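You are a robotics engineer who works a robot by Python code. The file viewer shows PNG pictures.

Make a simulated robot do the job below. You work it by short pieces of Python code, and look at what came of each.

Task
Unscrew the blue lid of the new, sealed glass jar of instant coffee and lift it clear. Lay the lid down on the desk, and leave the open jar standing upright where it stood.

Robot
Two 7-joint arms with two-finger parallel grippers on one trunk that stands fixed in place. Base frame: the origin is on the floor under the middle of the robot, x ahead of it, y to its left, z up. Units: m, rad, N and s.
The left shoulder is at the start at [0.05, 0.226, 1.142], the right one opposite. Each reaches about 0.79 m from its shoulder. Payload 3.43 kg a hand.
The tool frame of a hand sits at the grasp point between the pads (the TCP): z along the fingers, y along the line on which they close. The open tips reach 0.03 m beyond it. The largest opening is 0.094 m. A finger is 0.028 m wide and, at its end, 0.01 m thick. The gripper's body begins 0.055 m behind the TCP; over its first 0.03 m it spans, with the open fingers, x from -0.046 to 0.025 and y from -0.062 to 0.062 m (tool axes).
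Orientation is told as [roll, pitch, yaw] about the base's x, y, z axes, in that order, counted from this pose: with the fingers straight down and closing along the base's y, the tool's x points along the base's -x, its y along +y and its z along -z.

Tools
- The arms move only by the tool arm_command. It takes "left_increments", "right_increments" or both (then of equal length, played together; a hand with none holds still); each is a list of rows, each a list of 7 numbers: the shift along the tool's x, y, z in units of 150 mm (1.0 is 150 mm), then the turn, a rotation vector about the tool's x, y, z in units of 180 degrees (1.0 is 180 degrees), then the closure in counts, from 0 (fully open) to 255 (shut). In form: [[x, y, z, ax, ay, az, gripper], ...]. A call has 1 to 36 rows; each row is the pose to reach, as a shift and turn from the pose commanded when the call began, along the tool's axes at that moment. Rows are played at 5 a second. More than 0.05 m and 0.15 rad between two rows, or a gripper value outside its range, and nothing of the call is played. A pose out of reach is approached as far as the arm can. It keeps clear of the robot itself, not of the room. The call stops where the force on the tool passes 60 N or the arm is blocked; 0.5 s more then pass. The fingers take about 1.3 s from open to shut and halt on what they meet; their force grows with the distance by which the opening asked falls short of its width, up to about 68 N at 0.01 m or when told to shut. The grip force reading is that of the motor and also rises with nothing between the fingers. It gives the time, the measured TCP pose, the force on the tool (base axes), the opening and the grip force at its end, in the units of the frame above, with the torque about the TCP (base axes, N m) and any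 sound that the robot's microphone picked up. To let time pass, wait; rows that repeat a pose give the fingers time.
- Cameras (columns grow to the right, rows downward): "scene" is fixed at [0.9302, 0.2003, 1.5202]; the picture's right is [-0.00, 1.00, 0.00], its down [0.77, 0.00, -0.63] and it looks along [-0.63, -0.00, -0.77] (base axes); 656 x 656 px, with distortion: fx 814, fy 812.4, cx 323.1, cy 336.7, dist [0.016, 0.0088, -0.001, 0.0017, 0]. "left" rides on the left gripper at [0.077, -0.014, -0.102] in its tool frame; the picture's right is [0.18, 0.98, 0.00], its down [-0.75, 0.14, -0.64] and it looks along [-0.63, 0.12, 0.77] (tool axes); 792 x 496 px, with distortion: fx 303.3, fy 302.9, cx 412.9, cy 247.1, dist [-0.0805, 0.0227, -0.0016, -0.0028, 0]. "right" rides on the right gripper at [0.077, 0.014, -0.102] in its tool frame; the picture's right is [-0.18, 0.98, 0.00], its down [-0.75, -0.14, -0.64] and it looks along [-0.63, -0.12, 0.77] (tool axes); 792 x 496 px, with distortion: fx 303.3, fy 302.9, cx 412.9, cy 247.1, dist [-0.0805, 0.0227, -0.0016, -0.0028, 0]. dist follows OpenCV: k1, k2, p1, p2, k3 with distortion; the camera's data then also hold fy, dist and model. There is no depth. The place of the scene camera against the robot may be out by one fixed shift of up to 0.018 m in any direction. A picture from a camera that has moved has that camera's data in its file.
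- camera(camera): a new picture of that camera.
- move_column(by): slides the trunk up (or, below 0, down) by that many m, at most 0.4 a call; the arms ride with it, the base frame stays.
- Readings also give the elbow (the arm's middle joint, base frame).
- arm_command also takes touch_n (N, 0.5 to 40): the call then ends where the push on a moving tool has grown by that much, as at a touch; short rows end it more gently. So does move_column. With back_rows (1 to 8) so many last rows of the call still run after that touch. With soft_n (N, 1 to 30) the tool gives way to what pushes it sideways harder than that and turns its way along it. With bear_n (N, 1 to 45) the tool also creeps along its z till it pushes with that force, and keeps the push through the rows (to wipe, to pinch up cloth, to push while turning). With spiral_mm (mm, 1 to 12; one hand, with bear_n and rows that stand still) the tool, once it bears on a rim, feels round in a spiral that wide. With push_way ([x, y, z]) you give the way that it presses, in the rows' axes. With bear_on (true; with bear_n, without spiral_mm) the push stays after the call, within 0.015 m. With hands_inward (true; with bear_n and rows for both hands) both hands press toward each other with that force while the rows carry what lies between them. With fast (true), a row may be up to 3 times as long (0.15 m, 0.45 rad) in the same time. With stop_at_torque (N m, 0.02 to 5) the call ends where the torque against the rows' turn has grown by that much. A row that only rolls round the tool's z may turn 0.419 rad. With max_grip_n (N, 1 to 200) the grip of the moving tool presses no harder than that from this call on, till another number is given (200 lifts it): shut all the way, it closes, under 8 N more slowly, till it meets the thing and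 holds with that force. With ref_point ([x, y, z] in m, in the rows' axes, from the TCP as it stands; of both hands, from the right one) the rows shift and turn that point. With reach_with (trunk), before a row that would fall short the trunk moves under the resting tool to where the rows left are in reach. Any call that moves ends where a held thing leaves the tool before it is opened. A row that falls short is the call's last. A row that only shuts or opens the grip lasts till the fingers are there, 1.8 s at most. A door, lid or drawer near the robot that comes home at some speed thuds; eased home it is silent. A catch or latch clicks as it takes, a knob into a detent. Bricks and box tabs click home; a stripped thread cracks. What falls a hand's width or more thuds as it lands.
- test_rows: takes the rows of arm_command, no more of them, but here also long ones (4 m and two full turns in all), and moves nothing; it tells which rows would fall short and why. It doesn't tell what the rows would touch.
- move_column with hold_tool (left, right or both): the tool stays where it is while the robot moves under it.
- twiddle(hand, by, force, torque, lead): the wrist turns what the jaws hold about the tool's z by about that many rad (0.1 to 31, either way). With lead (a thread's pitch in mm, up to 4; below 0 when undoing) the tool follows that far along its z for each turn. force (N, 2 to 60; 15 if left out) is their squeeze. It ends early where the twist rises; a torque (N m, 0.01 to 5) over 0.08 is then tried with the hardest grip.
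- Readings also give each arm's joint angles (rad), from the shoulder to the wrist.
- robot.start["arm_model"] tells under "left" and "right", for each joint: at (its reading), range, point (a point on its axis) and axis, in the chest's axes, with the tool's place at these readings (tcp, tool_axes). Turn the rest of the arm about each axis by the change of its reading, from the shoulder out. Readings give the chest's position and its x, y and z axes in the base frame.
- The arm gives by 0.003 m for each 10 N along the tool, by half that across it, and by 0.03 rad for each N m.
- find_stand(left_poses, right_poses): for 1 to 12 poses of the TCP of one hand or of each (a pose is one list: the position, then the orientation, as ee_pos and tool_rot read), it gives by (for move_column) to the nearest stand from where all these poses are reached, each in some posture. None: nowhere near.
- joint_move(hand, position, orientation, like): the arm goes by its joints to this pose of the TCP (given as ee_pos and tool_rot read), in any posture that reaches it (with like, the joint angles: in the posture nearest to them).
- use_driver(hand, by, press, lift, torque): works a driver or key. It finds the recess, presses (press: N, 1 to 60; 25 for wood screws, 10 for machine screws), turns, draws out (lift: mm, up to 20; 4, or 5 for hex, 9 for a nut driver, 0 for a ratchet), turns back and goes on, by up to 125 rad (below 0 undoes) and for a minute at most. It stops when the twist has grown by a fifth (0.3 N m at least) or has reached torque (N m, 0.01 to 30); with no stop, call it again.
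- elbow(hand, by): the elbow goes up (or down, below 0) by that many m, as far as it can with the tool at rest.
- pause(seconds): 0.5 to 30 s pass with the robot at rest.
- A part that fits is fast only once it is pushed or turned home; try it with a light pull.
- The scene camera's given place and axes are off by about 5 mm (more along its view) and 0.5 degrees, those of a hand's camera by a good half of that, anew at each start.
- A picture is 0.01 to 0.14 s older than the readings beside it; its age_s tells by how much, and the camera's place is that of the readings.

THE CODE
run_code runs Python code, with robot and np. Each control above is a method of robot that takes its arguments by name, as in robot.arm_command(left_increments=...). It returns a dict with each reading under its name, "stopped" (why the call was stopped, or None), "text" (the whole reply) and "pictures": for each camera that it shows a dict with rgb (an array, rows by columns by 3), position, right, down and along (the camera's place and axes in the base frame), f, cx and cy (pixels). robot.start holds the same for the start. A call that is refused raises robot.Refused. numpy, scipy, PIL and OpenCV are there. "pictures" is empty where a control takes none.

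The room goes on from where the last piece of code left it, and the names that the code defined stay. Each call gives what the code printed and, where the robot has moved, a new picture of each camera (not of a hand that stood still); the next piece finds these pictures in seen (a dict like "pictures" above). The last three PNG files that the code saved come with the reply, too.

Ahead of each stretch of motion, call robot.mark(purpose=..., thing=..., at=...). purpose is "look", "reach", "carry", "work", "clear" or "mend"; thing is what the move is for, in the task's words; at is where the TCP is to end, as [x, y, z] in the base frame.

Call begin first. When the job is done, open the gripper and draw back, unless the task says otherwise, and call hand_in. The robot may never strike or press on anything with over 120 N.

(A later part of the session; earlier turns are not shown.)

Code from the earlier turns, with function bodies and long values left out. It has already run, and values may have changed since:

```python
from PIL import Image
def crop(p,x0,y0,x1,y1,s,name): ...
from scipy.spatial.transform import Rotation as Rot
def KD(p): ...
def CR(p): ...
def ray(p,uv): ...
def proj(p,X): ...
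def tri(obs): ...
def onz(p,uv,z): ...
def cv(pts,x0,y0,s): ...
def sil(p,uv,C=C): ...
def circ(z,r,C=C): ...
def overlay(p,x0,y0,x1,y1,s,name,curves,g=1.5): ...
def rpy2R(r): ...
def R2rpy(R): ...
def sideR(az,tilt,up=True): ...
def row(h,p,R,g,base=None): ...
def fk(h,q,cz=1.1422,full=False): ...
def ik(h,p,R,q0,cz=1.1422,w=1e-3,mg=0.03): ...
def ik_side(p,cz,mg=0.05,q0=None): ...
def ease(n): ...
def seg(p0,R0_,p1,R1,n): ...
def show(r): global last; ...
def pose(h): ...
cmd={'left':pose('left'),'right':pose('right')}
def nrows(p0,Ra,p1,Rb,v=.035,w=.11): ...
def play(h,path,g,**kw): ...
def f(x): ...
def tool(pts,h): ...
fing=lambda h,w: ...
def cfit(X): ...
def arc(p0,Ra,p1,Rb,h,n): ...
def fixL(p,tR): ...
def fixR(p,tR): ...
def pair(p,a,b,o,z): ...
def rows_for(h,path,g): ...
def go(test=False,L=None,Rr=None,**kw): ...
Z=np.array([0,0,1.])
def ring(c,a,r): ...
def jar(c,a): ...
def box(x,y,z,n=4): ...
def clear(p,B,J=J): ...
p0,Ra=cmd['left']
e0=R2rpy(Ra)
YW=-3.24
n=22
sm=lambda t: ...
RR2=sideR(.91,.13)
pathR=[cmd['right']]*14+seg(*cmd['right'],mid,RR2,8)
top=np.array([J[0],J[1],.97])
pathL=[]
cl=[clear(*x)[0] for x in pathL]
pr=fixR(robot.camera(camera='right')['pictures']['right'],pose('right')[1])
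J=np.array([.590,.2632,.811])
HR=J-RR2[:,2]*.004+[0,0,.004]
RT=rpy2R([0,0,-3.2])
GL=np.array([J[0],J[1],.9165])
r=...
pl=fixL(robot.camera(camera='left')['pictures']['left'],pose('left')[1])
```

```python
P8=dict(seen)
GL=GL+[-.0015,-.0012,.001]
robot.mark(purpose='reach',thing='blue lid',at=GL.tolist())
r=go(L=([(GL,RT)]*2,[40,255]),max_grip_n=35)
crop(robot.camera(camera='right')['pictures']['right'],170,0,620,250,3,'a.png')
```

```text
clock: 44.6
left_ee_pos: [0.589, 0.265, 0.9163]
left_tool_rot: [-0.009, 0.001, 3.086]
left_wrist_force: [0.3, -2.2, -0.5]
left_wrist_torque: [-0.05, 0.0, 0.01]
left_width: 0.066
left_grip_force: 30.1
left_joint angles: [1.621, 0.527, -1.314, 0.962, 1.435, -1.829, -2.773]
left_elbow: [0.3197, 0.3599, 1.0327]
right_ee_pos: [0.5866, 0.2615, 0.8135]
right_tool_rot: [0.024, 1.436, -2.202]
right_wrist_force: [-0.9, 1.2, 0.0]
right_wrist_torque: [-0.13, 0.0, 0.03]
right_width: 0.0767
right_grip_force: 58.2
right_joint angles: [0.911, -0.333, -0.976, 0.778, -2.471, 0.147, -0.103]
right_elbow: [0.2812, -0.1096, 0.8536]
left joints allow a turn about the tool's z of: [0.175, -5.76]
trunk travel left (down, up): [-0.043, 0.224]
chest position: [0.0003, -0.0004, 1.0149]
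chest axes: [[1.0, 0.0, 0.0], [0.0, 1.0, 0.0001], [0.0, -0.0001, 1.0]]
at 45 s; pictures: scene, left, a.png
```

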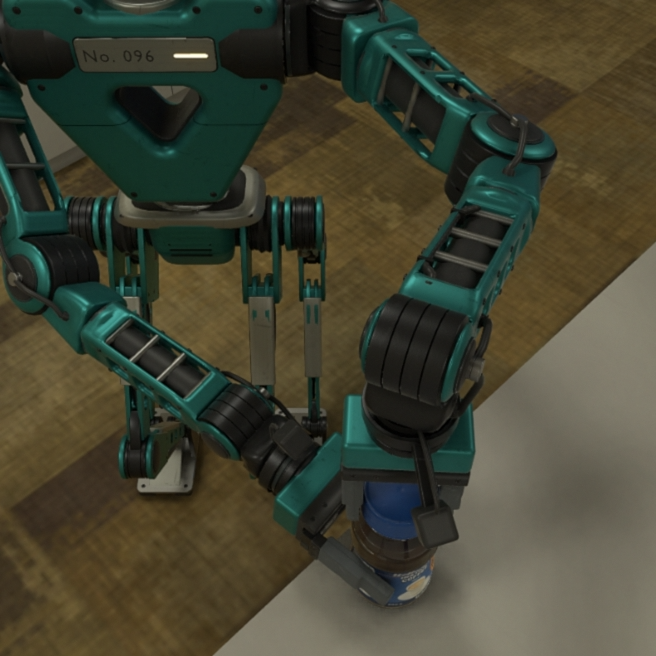

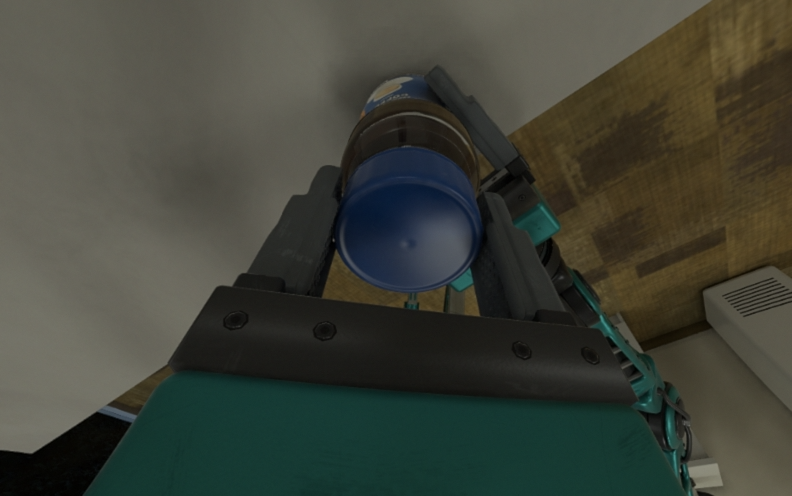

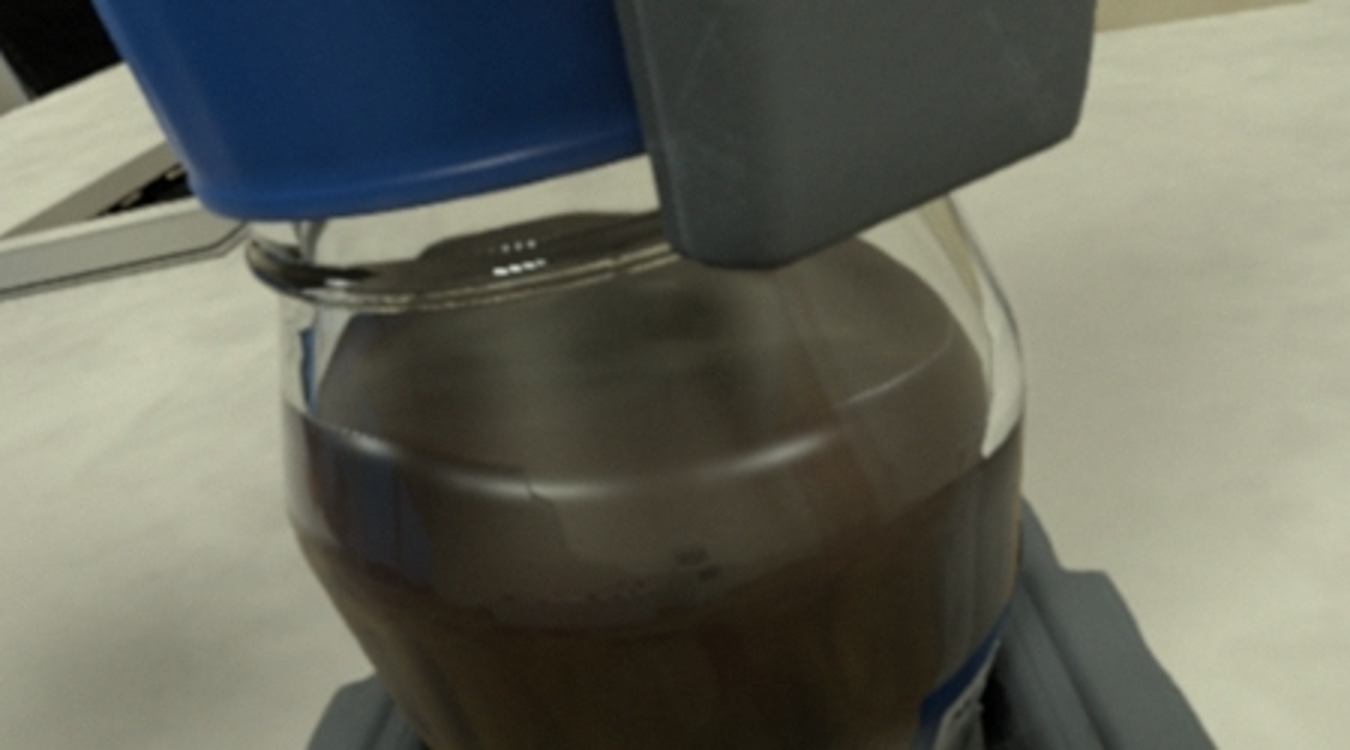

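```python
P9={c:robot.camera(camera=c)['pictures'][c] for c in ('scene','left','right')}
AX=GL+[0,-.0007,0];ang=0.;rise=0.
def unscrew(angs,lead,**kw):
    global ang,rise
    path=[(AX+[0,0,rise+lead*a/(2*np.pi)],rpy2R([0,0,-3.2+ang+a])) for a in angs]
    r=go(L=(path,255),**kw)
    if r and r['stopped'] is None: ang+=angs[-1];rise+=lead*angs[-1]/(2*np.pi)
    return r
robot.mark(purpose='work',thing='blue lid (unscrew it)',at=AX.tolist())
r=unscrew([.02,.1,.22,.36,.5,.64,.78],.004,max_grip_n=50)
crop(robot.camera(camera='right')['pictures']['right'],170,0,620,250,3,'a.png')
```

```text
clock: 46.4
left_ee_pos: [0.5889, 0.2647, 0.9166]
left_tool_rot: [-0.014, 0.009, -2.417]
left_wrist_force: [-0.6, 0.9, 0.0]
left_wrist_torque: [0.24, 0.07, -0.02]
left_width: 0.0654
left_grip_force: 36.1
left_joint angles: [1.614, 0.524, -1.3, 0.963, 1.419, -1.84, -1.995]
left_elbow: [0.3216, 0.3623, 1.0344]
right_ee_pos: [0.5865, 0.2608, 0.8135]
right_tool_rot: [0.025, 1.44, -2.204]
right_wrist_force: [-0.1, -1.8, 0.5]
right_wrist_torque: [-0.02, -0.08, 0.05]
right_width: 0.0767
right_grip_force: 55.9
right_joint angles: [0.909, -0.33, -0.981, 0.778, -2.466, 0.14, -0.103]
right_elbow: [0.2794, -0.11, 0.852]
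left joints allow a turn about the tool's z of: [0.873, -5.061]
trunk travel left (down, up): [-0.043, 0.224]
chest position: [-0.0008, 0.0001, 1.0164]
chest axes: [[1.0, 0.0, 0.0], [0.0, 1.0, 0.0], [0.0, 0.0, 1.0]]
at 46 s; pictures: scene, left, a.png
```

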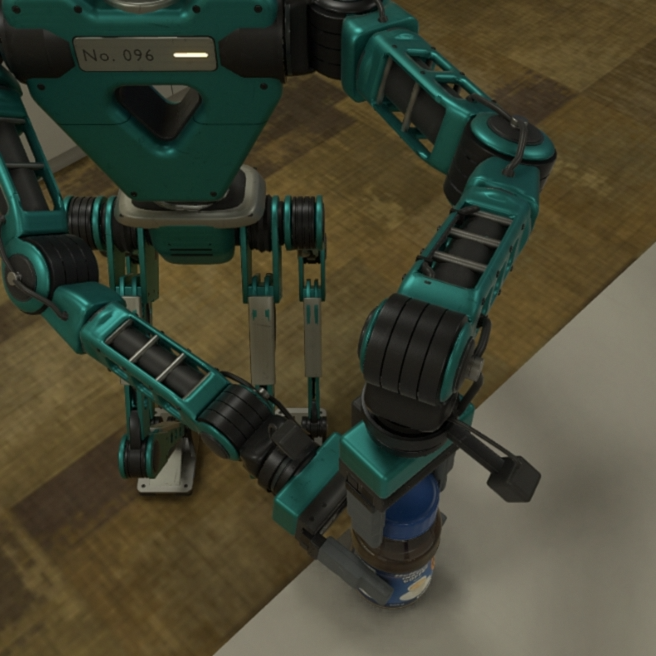

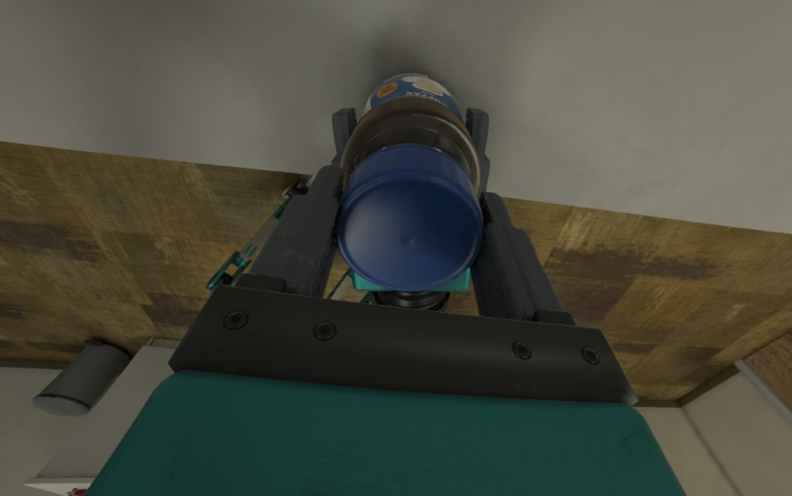

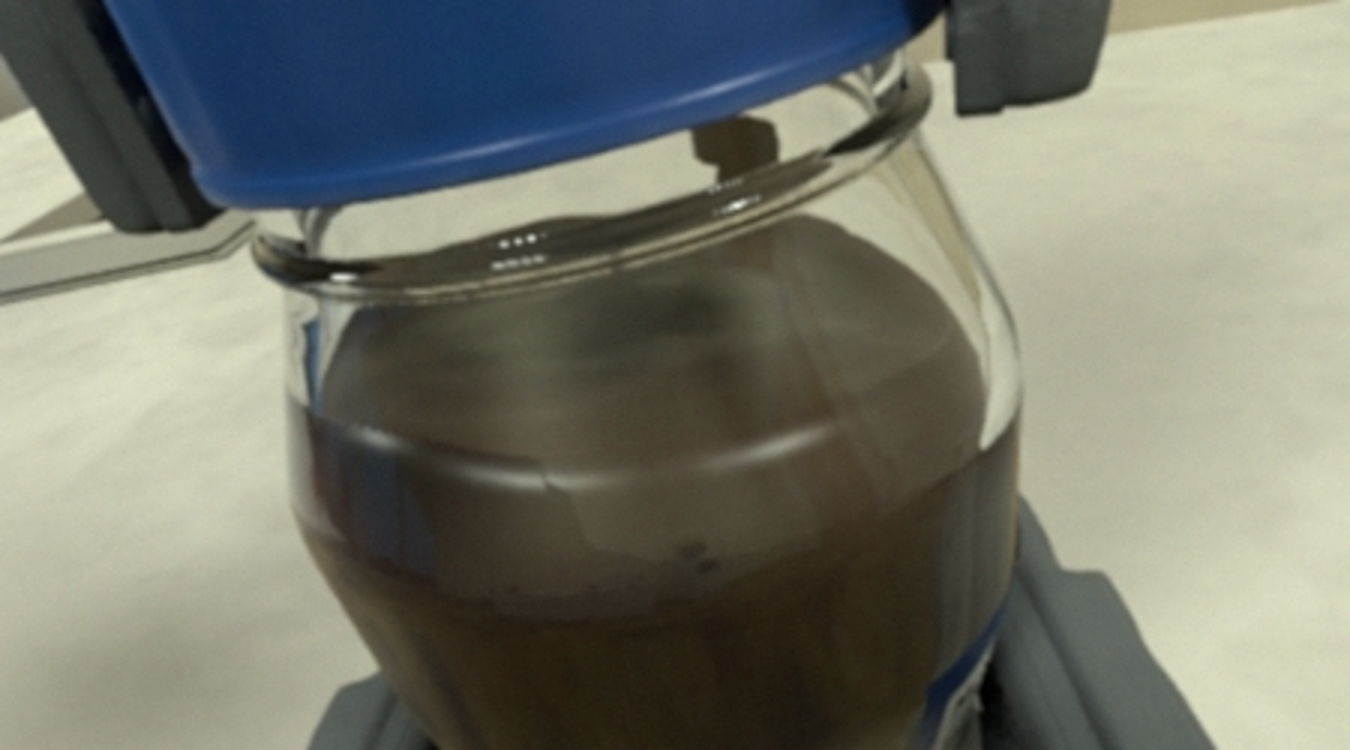

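```python
r=unscrew(list(4.85*ease(18)),.005)
crop(robot.camera(camera='right')['pictures']['right'],170,0,620,250,3,'a.png')
```

```text
clock: 50.4
left_ee_pos: [0.5884, 0.2638, 0.9196]
left_tool_rot: [-0.009, -0.005, 2.438]
left_wrist_force: [-0.3, 0.8, 0.0]
left_wrist_torque: [0.02, 0.0, 0.02]
left_width: 0.0654
left_grip_force: 36.3
left_joint angles: [1.532, 0.49, -1.086, 0.96, 1.25, -1.93, 2.838]
left_elbow: [0.3258, 0.3514, 1.0142]
right_ee_pos: [0.5864, 0.2612, 0.8135]
right_tool_rot: [0.012, 1.443, -2.218]
right_wrist_force: [-0.3, 0.5, 0.5]
right_wrist_torque: [0.01, -0.08, 0.04]
right_width: 0.0767
right_grip_force: 57.0
right_joint angles: [0.908, -0.332, -0.976, 0.78, -2.468, 0.143, -0.105]
right_elbow: [0.2795, -0.1112, 0.8503]
left joints allow a turn about the tool's z of: [5.76, -0.175]
trunk travel left (down, up): [-0.043, 0.224]
chest position: [-0.0002, 0.0005, 1.0148]
chest axes: [[1.0, 0.0, 0.0], [0.0, 1.0, -0.0001], [0.0, 0.0001, 1.0]]
at 50 s; pictures: scene, left, a.png
```

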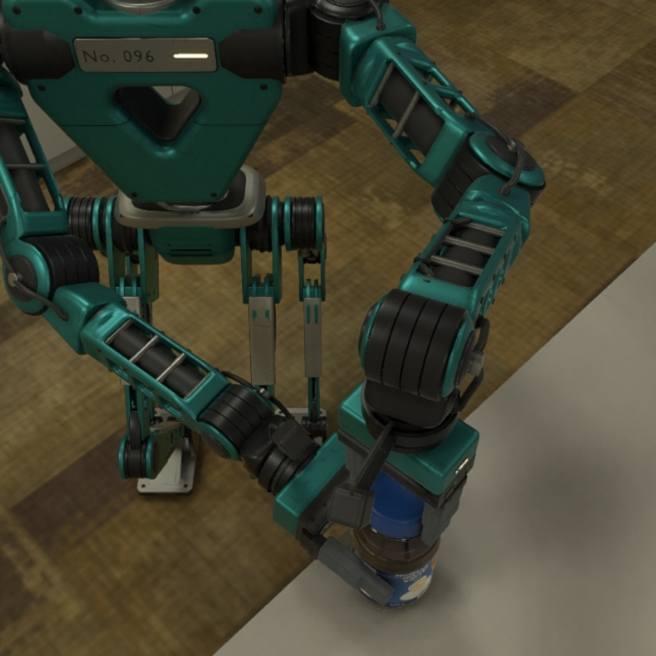

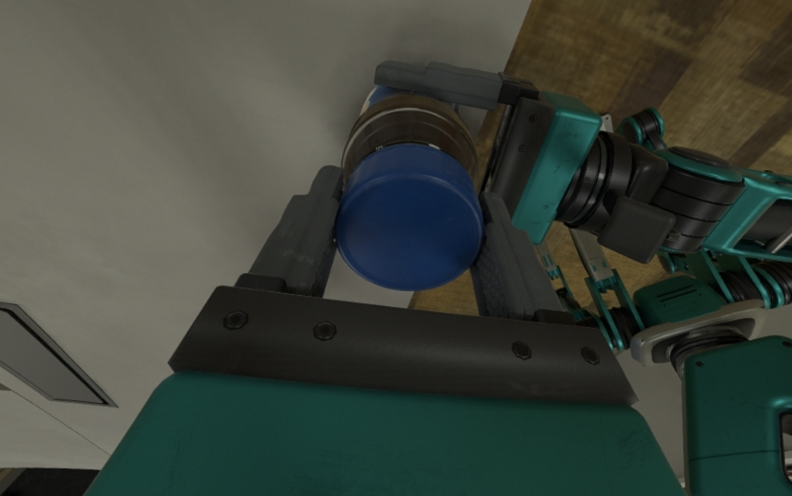

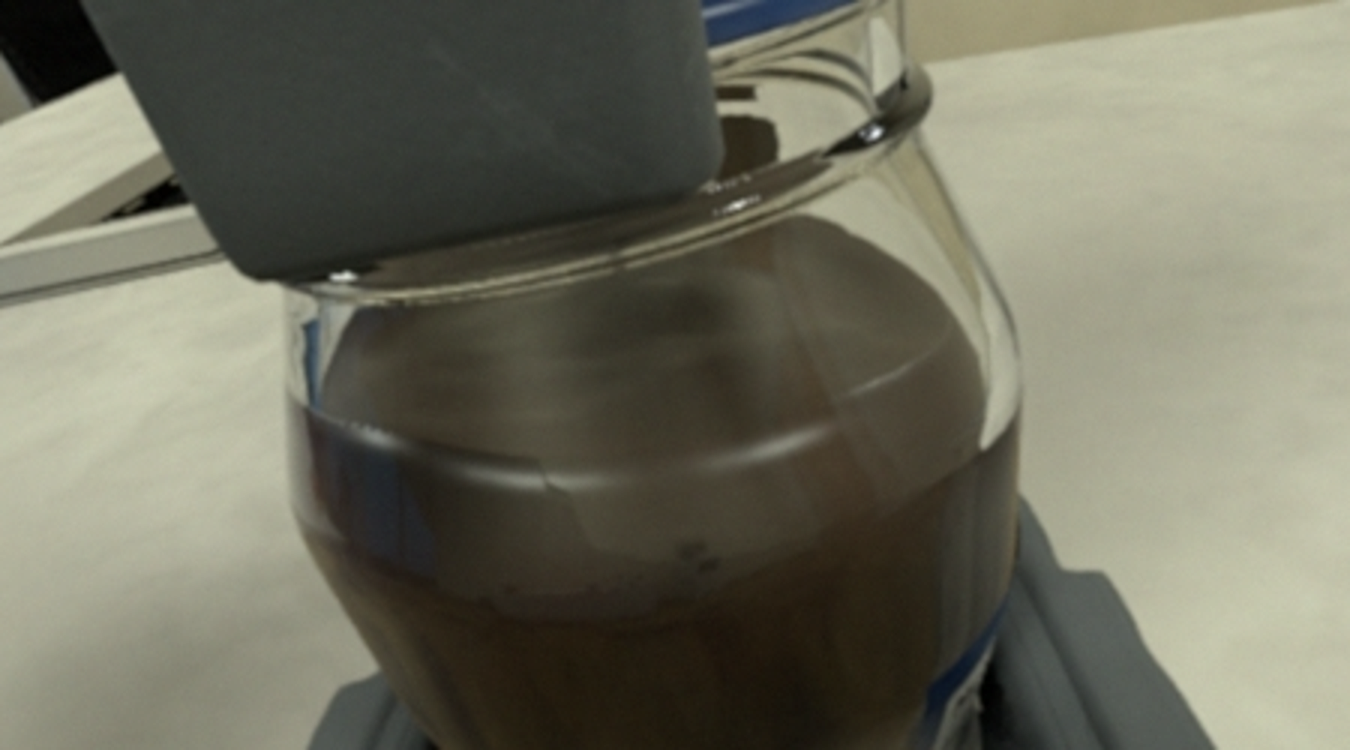

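```python
p0,Ra=cmd['left']
robot.mark(purpose='work',thing='blue lid (lift it clear of the jar)',at=(p0+[0,0,.03]).tolist())
path=[(p0+[0,0,d],Ra) for d in (.002,.004,.006,.009,.013,.018,.023,.028)]
r=go(L=(path,255),touch_n=4)
crop(robot.camera(camera='right')['pictures']['right'],170,0,620,250,3,'a.png')
```

```text
clock: 52.3
left_ee_pos: [0.5906, 0.2643, 0.9492]
left_tool_rot: [-0.01, -0.005, 2.432]
left_wrist_force: [0.3, -0.5, 0.2]
left_wrist_torque: [0.01, -0.01, 0.0]
left_width: 0.0654
left_grip_force: 36.2
left_joint angles: [1.588, 0.464, -1.073, 0.909, 1.246, -1.976, 2.813]
left_elbow: [0.3298, 0.3451, 1.0283]
right_ee_pos: [0.5864, 0.2612, 0.8135]
right_tool_rot: [0.024, 1.443, -2.206]
right_wrist_force: [-1.0, 0.5, 0.7]
right_wrist_torque: [0.15, -0.05, 0.02]
right_width: 0.0767
right_grip_force: 56.0
right_joint angles: [0.909, -0.332, -0.976, 0.78, -2.47, 0.141, -0.105]
right_elbow: [0.2795, -0.1112, 0.8503]
left joints allow a turn about the tool's z of: [5.76, -0.175]
trunk travel left (down, up): [-0.043, 0.224]
chest position: [-0.0003, 0.0004, 1.0149]
chest axes: [[1.0, 0.0, 0.0001], [0.0, 1.0, 0.0], [-0.0001, 0.0, 1.0]]
at 52 s; pictures: scene, left, a.png
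```

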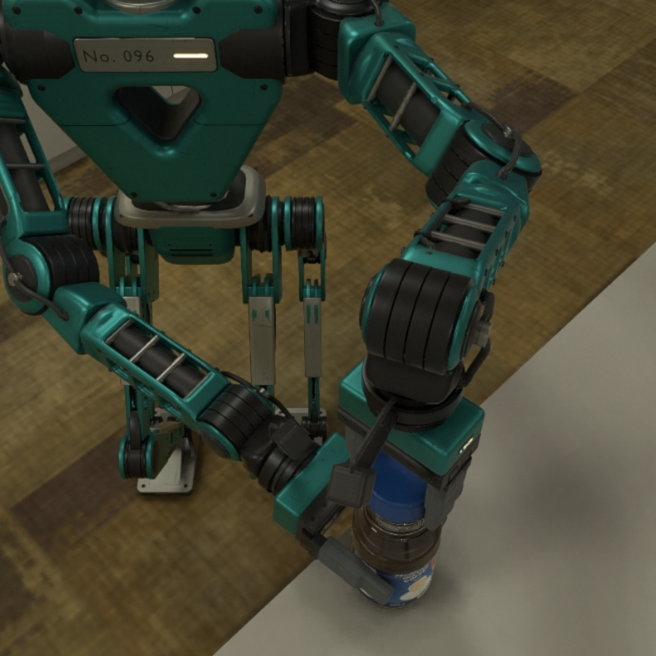

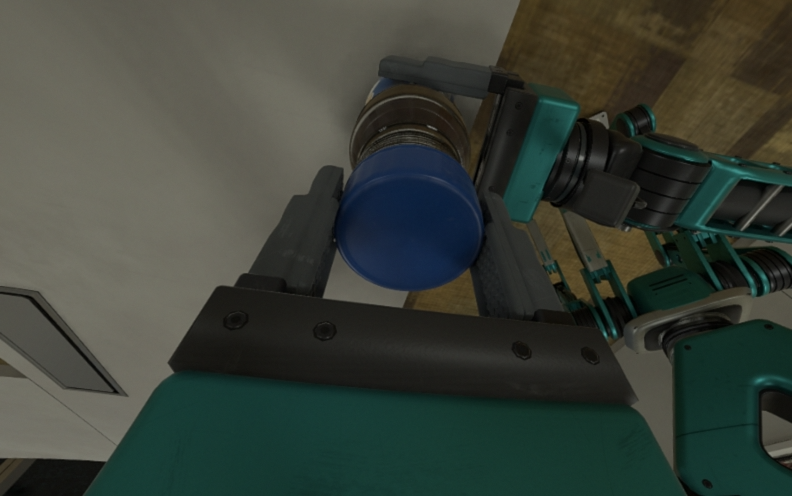

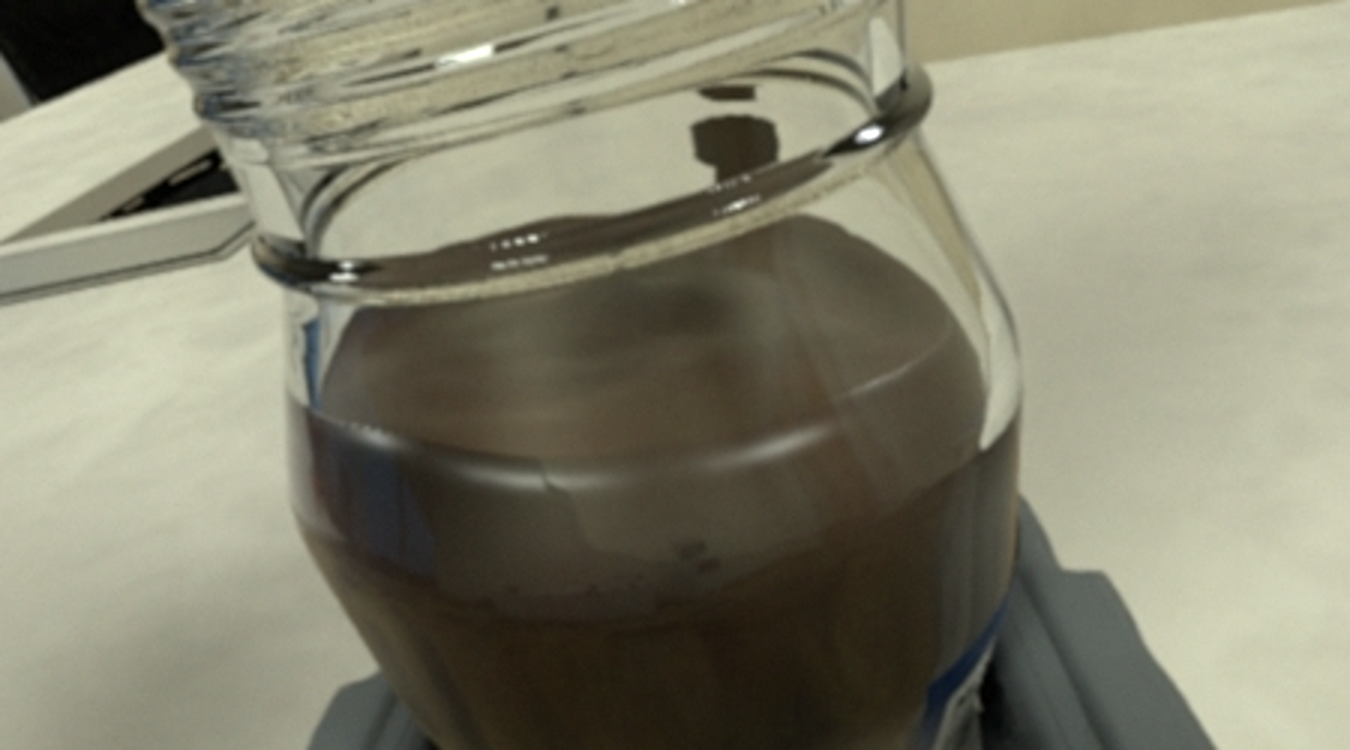

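```python
def bez(P_,n):
    P_=[np.array(x,float) for x in P_];out=[]
    for s in ease(n):
        Q=P_
        while len(Q)>1: Q=[a*(1-s)+b*s for a,b in zip(Q[:-1],Q[1:])]
        out.append(Q[0])
    return out
LP=np.array([.45,.51,.777])
p0,Ra=cmd['left'];Rb=rpy2R([0,0,2.39])
n=15
pts=bez([p0,p0+[-.005,.015,.055],LP+[0,0,.2],LP+[0,0,.016]],n)
path=[(p,B) for p,(_,B) in zip(pts,seg(p0,Ra,p0,Rb,n))]
print(np.array(pts).round(3),np.linalg.norm(np.diff(pts,axis=0),axis=1).max())
robot.mark(purpose='carry',thing='blue lid (lay it on the desk)',at=LP.tolist())
r=go(L=(path,255))
if r and r['stopped'] is None:
    r=go(L=([(LP+[0,0,d],Rb) for d in (.012,.008,.005,.003,.001,-.001,-.003,-.005)],255),touch_n=3)
```

```text
[[0.588 0.263 0.955]
 [0.585 0.269 0.961]
 [0.58  0.279 0.968]
 [0.571 0.295 0.973]
 [0.559 0.317 0.975]
 [0.544 0.344 0.973]
 [0.526 0.375 0.966]
 [0.508 0.407 0.954]
 [0.491 0.437 0.937]
 [0.476 0.463 0.914]
 [0.465 0.484 0.888]
 [0.457 0.498 0.86 ]
 [0.452 0.506 0.833]
 [0.45  0.509 0.81 ]
 [0.45  0.51  0.793]] 0.038932358190594964
clock: 56.4
left_ee_pos: [0.449, 0.5113, 0.794]
left_tool_rot: [-0.006, -0.006, 2.39]
left_wrist_force: [-0.5, 0.5, 0.0]
left_wrist_torque: [-0.01, 0.02, 0.02]
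left_width: 0.0654
left_grip_force: 35.7
left_joint angles: [1.412, 1.279, -1.464, 1.351, 1.527, -1.517, 2.461]
left_elbow: [0.1549, 0.5123, 1.0023]
right_ee_pos: [0.5865, 0.261, 0.8135]
right_tool_rot: [0.022, 1.443, -2.208]
right_wrist_force: [-1.1, -0.5, -0.2]
right_wrist_torque: [0.04, -0.02, 0.02]
right_width: 0.0767
right_grip_force: 56.3
right_joint angles: [0.908, -0.332, -0.974, 0.78, -2.47, 0.143, -0.105]
right_elbow: [0.2795, -0.1112, 0.8503]
left joints allow a turn about the tool's z of: [5.411, -0.524]
trunk travel left (down, up): [-0.043, 0.224]
chest position: [-0.0003, 0.0004, 1.0148]
chest axes: [[1.0, 0.0, 0.0001], [0.0, 1.0, 0.0], [-0.0001, 0.0, 1.0]]
clock: 58.1
left_ee_pos: [0.4513, 0.5136, 0.7806]
left_tool_rot: [-0.006, -0.006, 2.39]
left_wrist_force: [-0.3, 0.2, 0.8]
left_wrist_torque: [0.0, -0.02, 0.01]
left_width: 0.0654
left_grip_force: 36.3
left_joint angles: [1.382, 1.272, -1.468, 1.339, 1.525, -1.485, 2.456]
left_elbow: [0.1581, 0.5108, 0.9986]
right_ee_pos: [0.5865, 0.261, 0.8135]
right_tool_rot: [0.022, 1.443, -2.208]
right_wrist_force: [0.1, 0.0, 0.4]
right_wrist_torque: [0.03, -0.05, -0.02]
right_width: 0.0767
right_grip_force: 56.2
right_joint angles: [0.908, -0.332, -0.976, 0.78, -2.47, 0.143, -0.105]
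right_elbow: [0.2795, -0.1112, 0.8503]
left joints allow a turn about the tool's z of: [5.411, -0.524]
trunk travel left (down, up): [-0.042, 0.224]
chest position: [-0.0002, 0.0004, 1.0148]
chest axes: [[1.0, 0.0, 0.0], [0.0, 1.0, 0.0001], [0.0, -0.0001, 1.0]]
stopped in row 6 (left hand): the force on the tool changed by as much as was asked; the commanded pose now lies on the row's line, as far along as the tool got
at 58 s; pictures: scene, left
```

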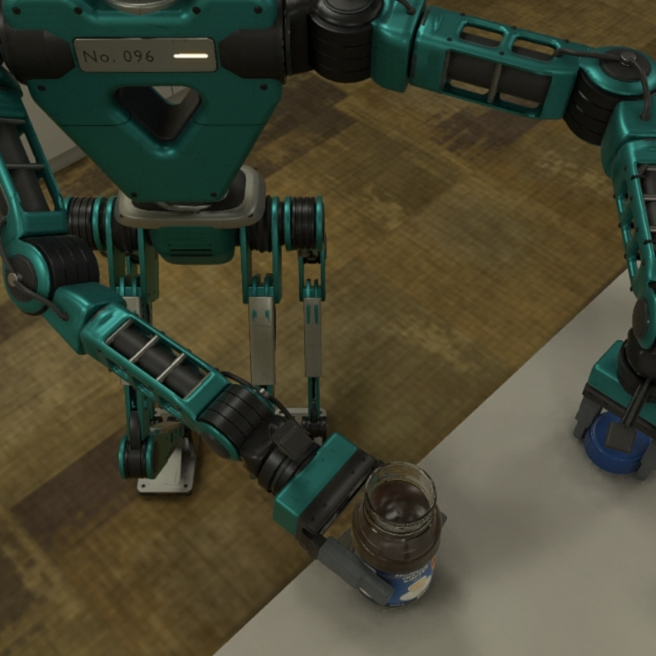

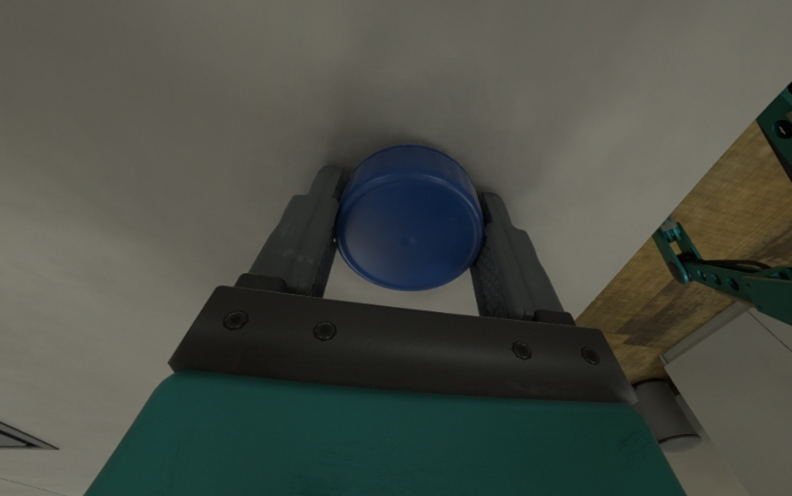

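```python
cmd['left']=(np.array([LP[0],LP[1],.7806]),Rb)
p0=cmd['left'][0];up=p0+[0,0,.065]
q0,Rq=cmd['right'];away=q0-Rq[:,2]*.17
pathL=[(p0+[0,0,.0003],Rb)]*3+seg(p0,Rb,up,Rb,9)
pathR=[(q0,Rq)]*3+seg(q0,Rq,away,Rq,9)
robot.mark(purpose='clear',thing='blue lid on the desk and the open jar',at=up.tolist())
r=go(L=(pathL,[70,40,10]+[0]*9),Rr=(pathR,[35,0,0]+[0]*9))
crop(robot.camera(camera='scene')['pictures']['scene'],330,390,656,656,4,'b.png')
overlay(fixR(robot.camera(camera='right')['pictures']['right'],pose('right')[1]),280,0,520,240,4,'a.png',jar(J,Z),1.7)
```

```text
clock: 61.8
left_ee_pos: [0.4501, 0.5126, 0.8445]
left_tool_rot: [-0.006, -0.006, 2.39]
left_wrist_force: [-0.1, -0.2, -0.7]
left_wrist_torque: [0.02, 0.02, 0.01]
left_width: 0.094
left_grip_force: 0.0
left_joint angles: [1.489, 1.278, -1.393, 1.349, 1.517, -1.665, 2.459]
left_elbow: [0.1545, 0.5089, 1.008]
right_ee_pos: [0.4827, 0.1276, 0.8352]
right_tool_rot: [0.023, 1.443, -2.207]
right_wrist_force: [-0.4, 0.3, -0.7]
right_wrist_torque: [0.01, 0.01, -0.03]
right_width: 0.0934
right_grip_force: 0.1
right_joint angles: [0.435, 0.054, -0.78, 1.777, -2.731, 0.59, -0.031]
right_elbow: [0.1892, -0.2297, 0.7475]
left joints allow a turn about the tool's z of: [5.411, -0.524]
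right joints allow a turn about the tool's z of: [0.524, -3.316]
trunk travel left (down, up): [-0.042, 0.224]
chest position: [-0.0002, 0.0003, 1.0148]
chest axes: [[1.0, 0.0, 0.0], [0.0, 1.0, 0.0001], [0.0, -0.0001, 1.0]]
at 62 s; pictures: scene, right, left, b.png, a.png
```

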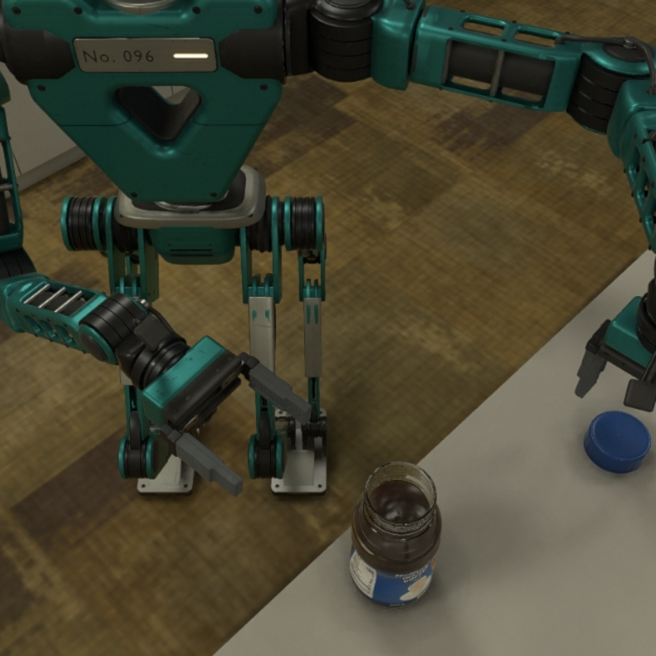

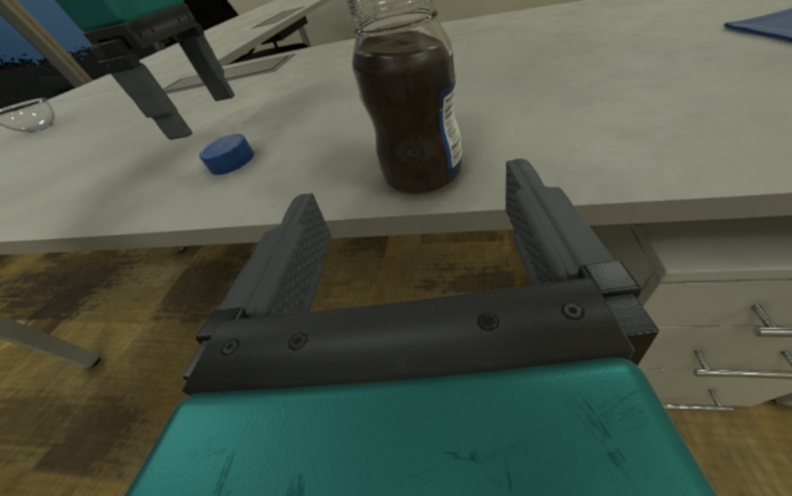

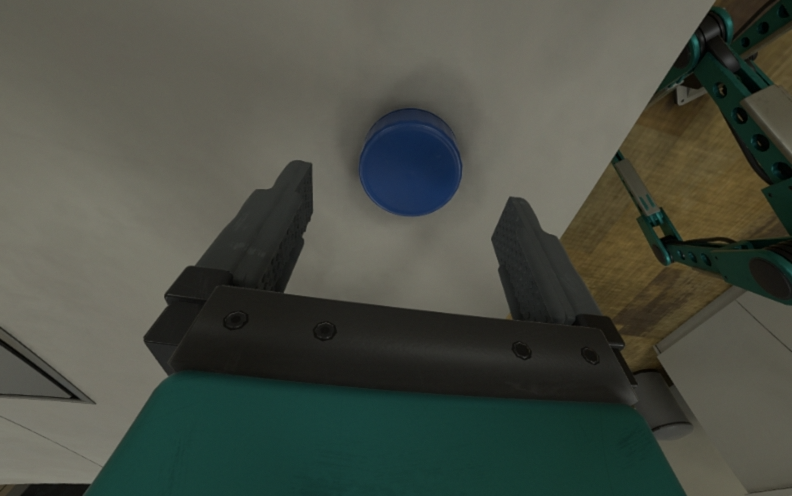

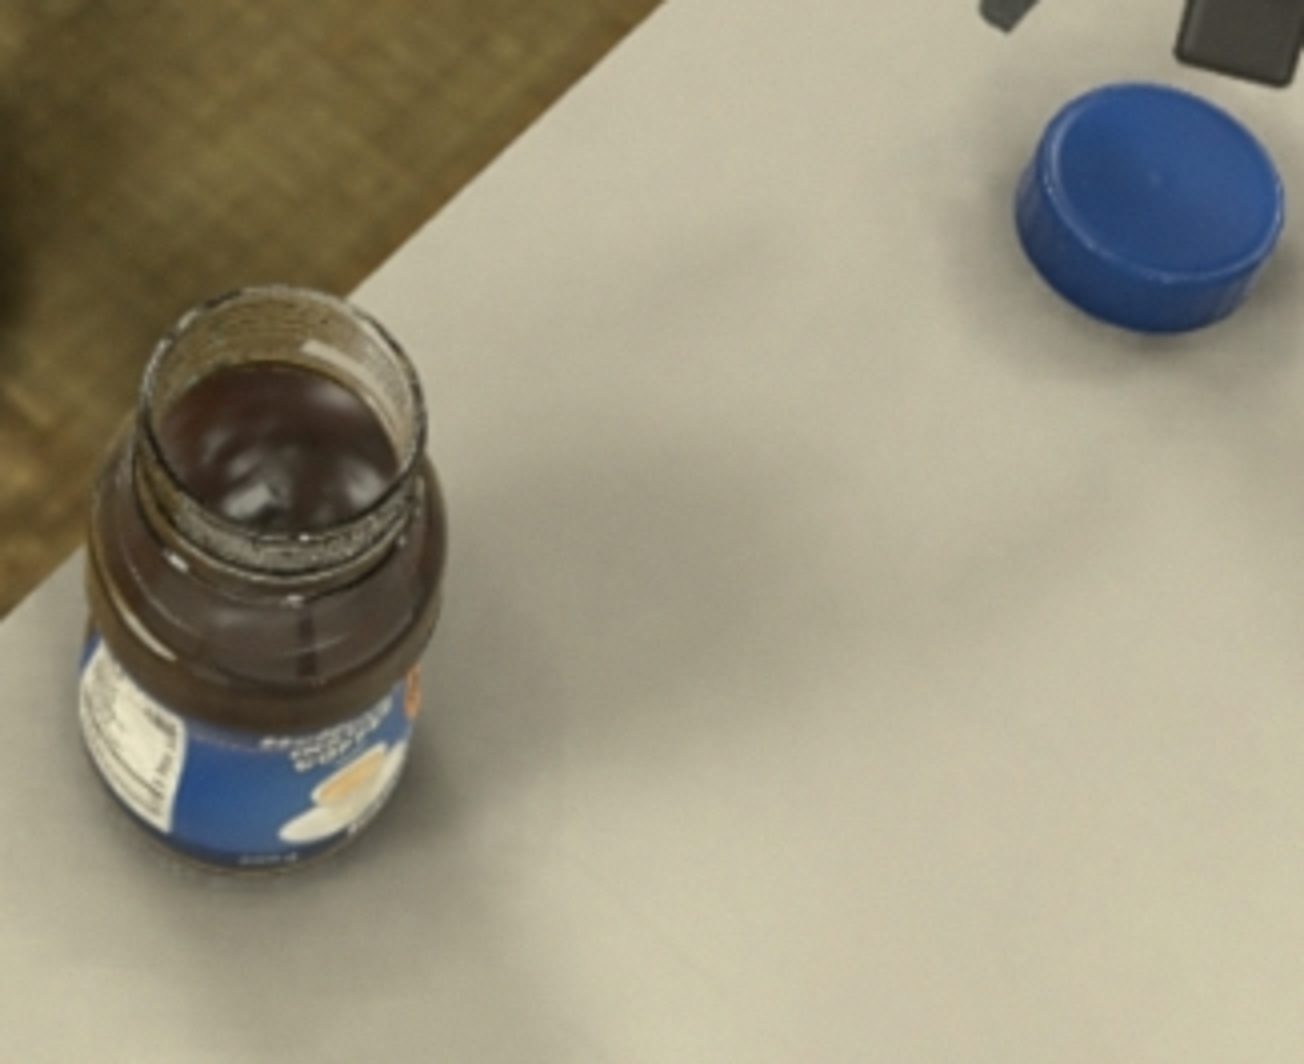

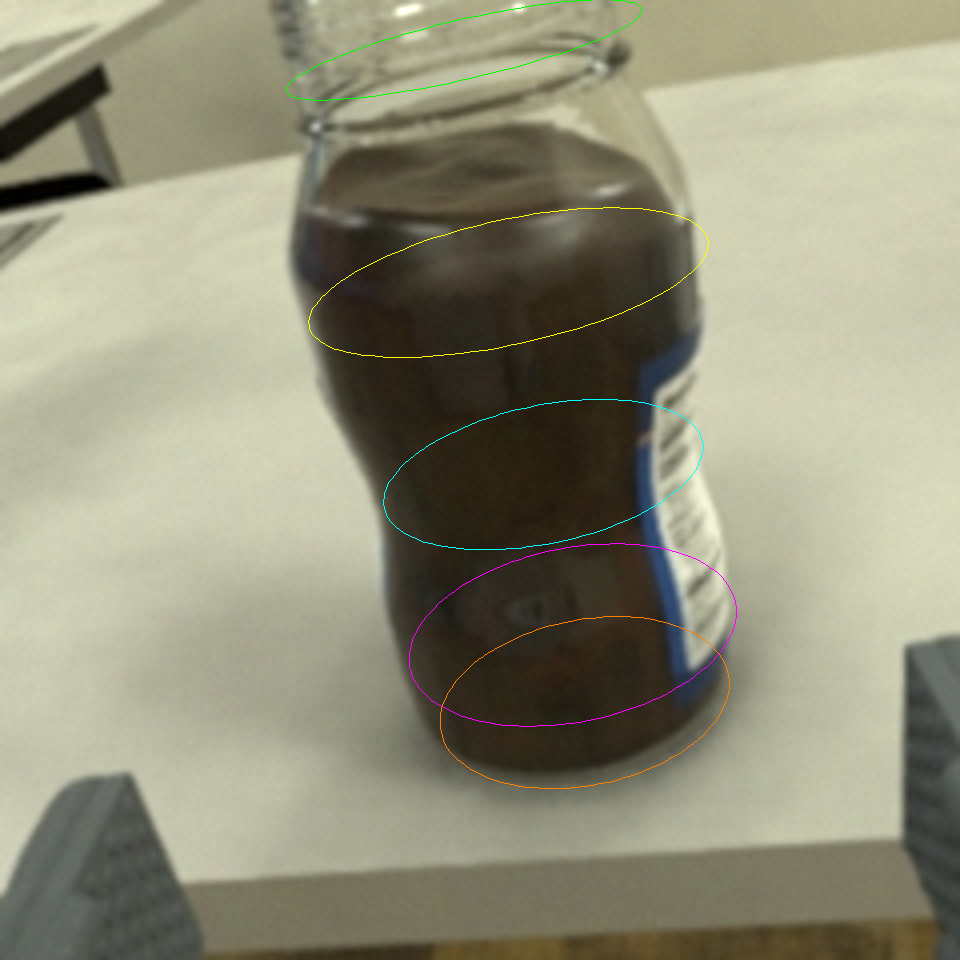

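```python
J=np.array([.5895,.265,.813]);H=np.array([.617,.3357,.813])
RA=sideR(-.72,.25);RB=sideR(-1.08,.25)
GA=J+[0,0,.008]-RA[:,2]*.001;GB=H+[0,0,.008]-RB[:,2]*.001
preA=GA-RA[:,2]*.085
p0,Ra=cmd['left'];n=13
pts=bez([p0,p0+[.01,-.05,.025],preA-RA[:,2]*.05,preA],n)
path=[(p,B) for p,(_,B) in zip(pts,seg(p0,Ra,p0,RA,n))]
print([clear(*x,J) for x in path])
full=path[1::2]+[path[-1]]+seg(preA,RA,GA,RA,4)+arc(GA,RA,GB,RB,.015,8)+seg(GB,RB,GB-RB[:,2]*.085+[0,0,.02],RB,5)
t=robot.test_rows(left_increments=rows_for('left',full,0))['text'];print(t)
if 'every row' in t:
    robot.mark(purpose='reach',thing='open coffee jar (to put it back where it stood)',at=GA.tolist())
    r=go(L=(path,0))
    overlay(fixL(robot.camera(camera='left')['pictures']['left'],pose('left')[1]),270,0,590,320,3,'b.png',jar(J,Z),1.7)
```

```text
[(0.137, 0.818), (0.137, 0.82), (0.138, 0.822), (0.138, 0.824), (0.138, 0.825), (0.121, 0.826), (0.099, 0.825), (0.079, 0.824), (0.062, 0.823), (0.049, 0.822), (0.04, 0.822), (0.033, 0.816), (0.029, 0.811)]
every row is in reach
clock: 64.8
left_ee_pos: [0.529, 0.3221, 0.8418]
left_tool_rot: [-0.016, 1.315, 2.411]
left_wrist_force: [0.2, 0.3, 0.1]
left_wrist_torque: [0.02, -0.02, -0.02]
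left_width: 0.094
left_grip_force: 0.1
left_joint angles: [0.794, 1.358, -1.08, 1.709, 2.882, -0.368, 1.541]
left_elbow: [0.1159, 0.5186, 0.9645]
right_ee_pos: [0.4832, 0.1279, 0.8349]
right_tool_rot: [0.018, 1.442, -2.211]
right_wrist_force: [-0.1, -0.1, 0.3]
right_wrist_torque: [0.02, -0.02, 0.03]
right_width: 0.0934
right_grip_force: 0.1
right_joint angles: [0.436, 0.054, -0.78, 1.775, -2.728, 0.588, -0.033]
right_elbow: [0.1892, -0.2297, 0.7475]
left joints allow a turn about the tool's z of: [5.236, -1.396]
trunk travel left (down, up): [-0.042, 0.224]
chest position: [-0.0002, 0.0003, 1.0148]
chest axes: [[1.0, 0.0, 0.0001], [0.0, 1.0, 0.0001], [-0.0001, -0.0001, 1.0]]
at 65 s; pictures: scene, left, b.png
```

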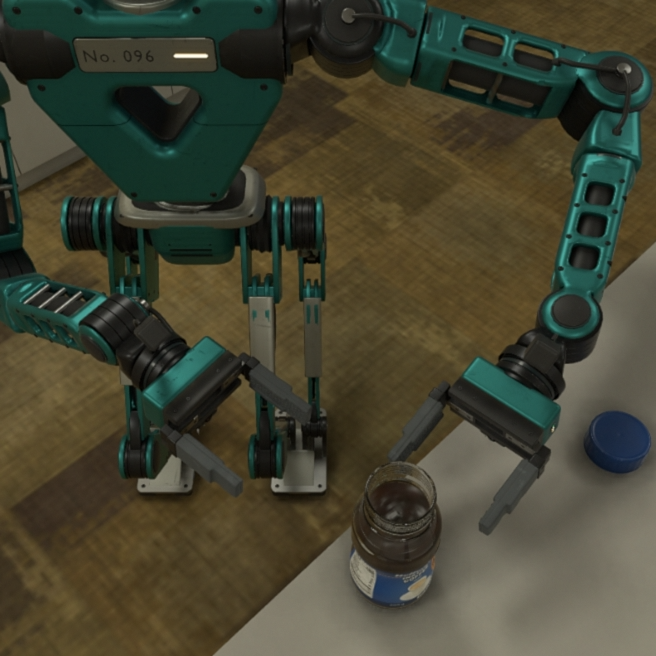

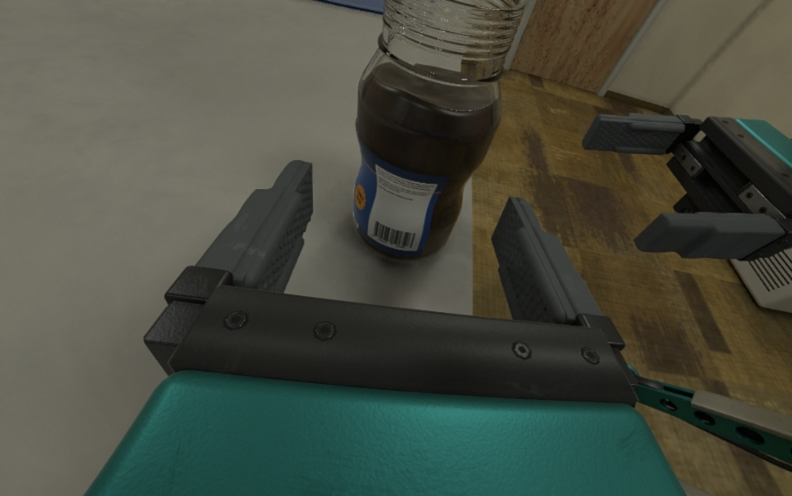

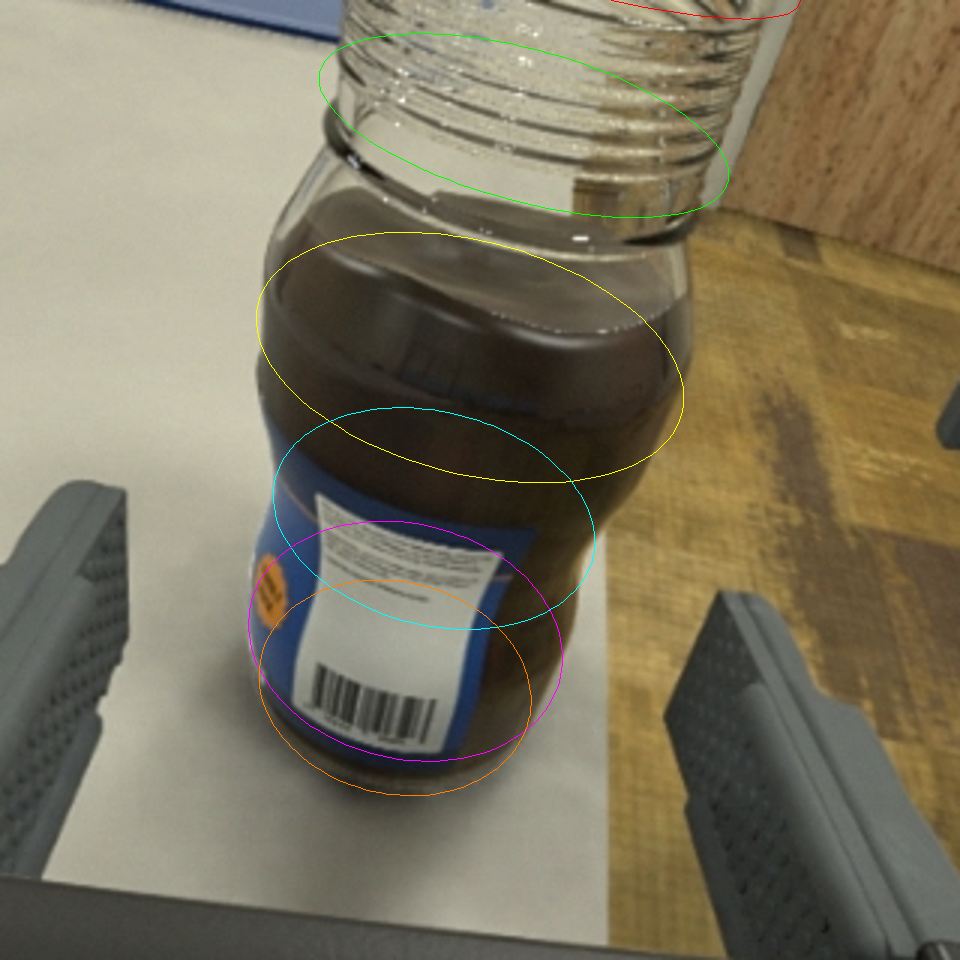

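```python
off=np.array([-.0018,-.0022,0])
GA2=GA+off;GB2=GB+off
full=seg(preA,RA,GA2,RA,8)+arc(GA2,RA,GB2,RB,.012,12)+seg(GB2,RB,GB2-RB[:,2]*.085+[0,0,.02],RB,6)
t=robot.test_rows(left_increments=rows_for('left',full,0))['text'];print(t);assert 'every row' in t
r=go(L=(seg(*cmd['left'],GA2,RA,8),0))
assert r['stopped'] is None and np.linalg.norm(r['left_wrist_force'])<3 and np.linalg.norm(pose('left')[0]-GA)<.004
r=go(L=([cmd['left']],255),max_grip_n=40)
GRASP2=pose('left');pa=robot.camera(camera='left')['pictures']['left']
assert .074<r['left_width']<.081
robot.mark(purpose='carry',thing='open coffee jar, back to where it stood',at=GB.tolist())
r=go(L=(seg(GA2,RA,GA2+[.001,.002,.009],RA,3),255))
pb=robot.camera(camera='left')['pictures']['left']
Image.fromarray(np.clip(np.hstack([pa['rgb'][:330,230:650],pb['rgb'][:330,230:650]])*1.7,0,255).astype(np.uint8)).save('a.png')
```

```text
every row is in reach
clock: 66.6
left_ee_pos: [0.5891, 0.2679, 0.8192]
left_tool_rot: [-0.014, 1.315, 2.413]
left_wrist_force: [0.8, -0.2, 0.1]
left_wrist_torque: [0.01, -0.02, -0.01]
left_width: 0.094
left_grip_force: 0.0
left_joint angles: [0.813, 1.068, -1.004, 1.546, 2.386, -0.337, 1.925]
left_elbow: [0.1755, 0.4833, 0.9101]
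right_ee_pos: [0.4834, 0.1281, 0.8344]
right_tool_rot: [0.018, 1.442, -2.211]
right_wrist_force: [0.2, 0.8, -0.9]
right_wrist_torque: [0.0, 0.02, -0.02]
right_width: 0.0934
right_grip_force: 0.1
right_joint angles: [0.436, 0.054, -0.778, 1.775, -2.73, 0.59, -0.031]
right_elbow: [0.1907, -0.2271, 0.7438]
left joints allow a turn about the tool's z of: [5.236, -1.396]
trunk travel left (down, up): [-0.042, 0.224]
chest position: [-0.0001, 0.0004, 1.0143]
chest axes: [[1.0, 0.0001, -0.0002], [-0.0001, 1.0, 0.0], [0.0002, 0.0, 1.0]]
clock: 67.8
left_ee_pos: [0.5888, 0.2679, 0.8193]
left_tool_rot: [-0.013, 1.315, 2.412]
left_wrist_force: [-1.0, -0.9, -0.6]
left_mean force: [-0.2, 0.2, 0.16]
left_wrist_torque: [-0.04, -0.02, 0.01]
left_width: 0.0792
left_grip_force: 39.2
left_joint angles: [0.813, 1.068, -1.005, 1.548, 2.386, -0.335, 1.925]
left_elbow: [0.174, 0.4838, 0.9139]
right_ee_pos: [0.4833, 0.1281, 0.8343]
right_tool_rot: [0.02, 1.442, -2.209]
right_wrist_force: [0.6, 0.1, -0.1]
right_mean force: [0.24, -0.16, 0.25]
right_wrist_torque: [0.04, -0.02, 0.0]
right_width: 0.0934
right_grip_force: 0.1
right_joint angles: [0.436, 0.054, -0.778, 1.775, -2.728, 0.59, -0.031]
right_elbow: [0.1907, -0.2271, 0.7438]
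left joints allow a turn about the tool's z of: [5.236, -1.396]
trunk travel left (down, up): [-0.042, 0.224]
chest position: [-0.0002, 0.0004, 1.0143]
chest axes: [[1.0, 0.0, 0.0], [0.0, 1.0, 0.0], [0.0, 0.0, 1.0]]
clock: 68.9
left_ee_pos: [0.5887, 0.2696, 0.8283]
left_tool_rot: [-0.01, 1.314, 2.416]
left_wrist_force: [-0.4, 0.4, -5.7]
left_wrist_torque: [0.02, 0.04, 0.0]
left_width: 0.0792
left_grip_force: 38.9
left_joint angles: [0.843, 1.082, -1.023, 1.557, 2.372, -0.339, 1.96]
left_elbow: [0.1748, 0.4875, 0.9142]
right_ee_pos: [0.4836, 0.1282, 0.8342]
right_tool_rot: [0.019, 1.441, -2.21]
right_wrist_force: [-0.2, 0.3, 0.1]
right_wrist_torque: [0.02, -0.01, 0.01]
right_width: 0.0934
right_grip_force: 0.0
right_joint angles: [0.438, 0.054, -0.778, 1.775, -2.728, 0.59, -0.031]
right_elbow: [0.1907, -0.2271, 0.7438]
left joints allow a turn about the tool's z of: [5.236, -1.396]
trunk travel left (down, up): [-0.042, 0.224]
chest position: [0.0002, 0.0006, 1.0143]
chest axes: [[1.0, 0.0, -0.0005], [0.0, 1.0, -0.0002], [0.0005, 0.0002, 1.0]]
at 69 s; pictures: scene, left, a.png
```

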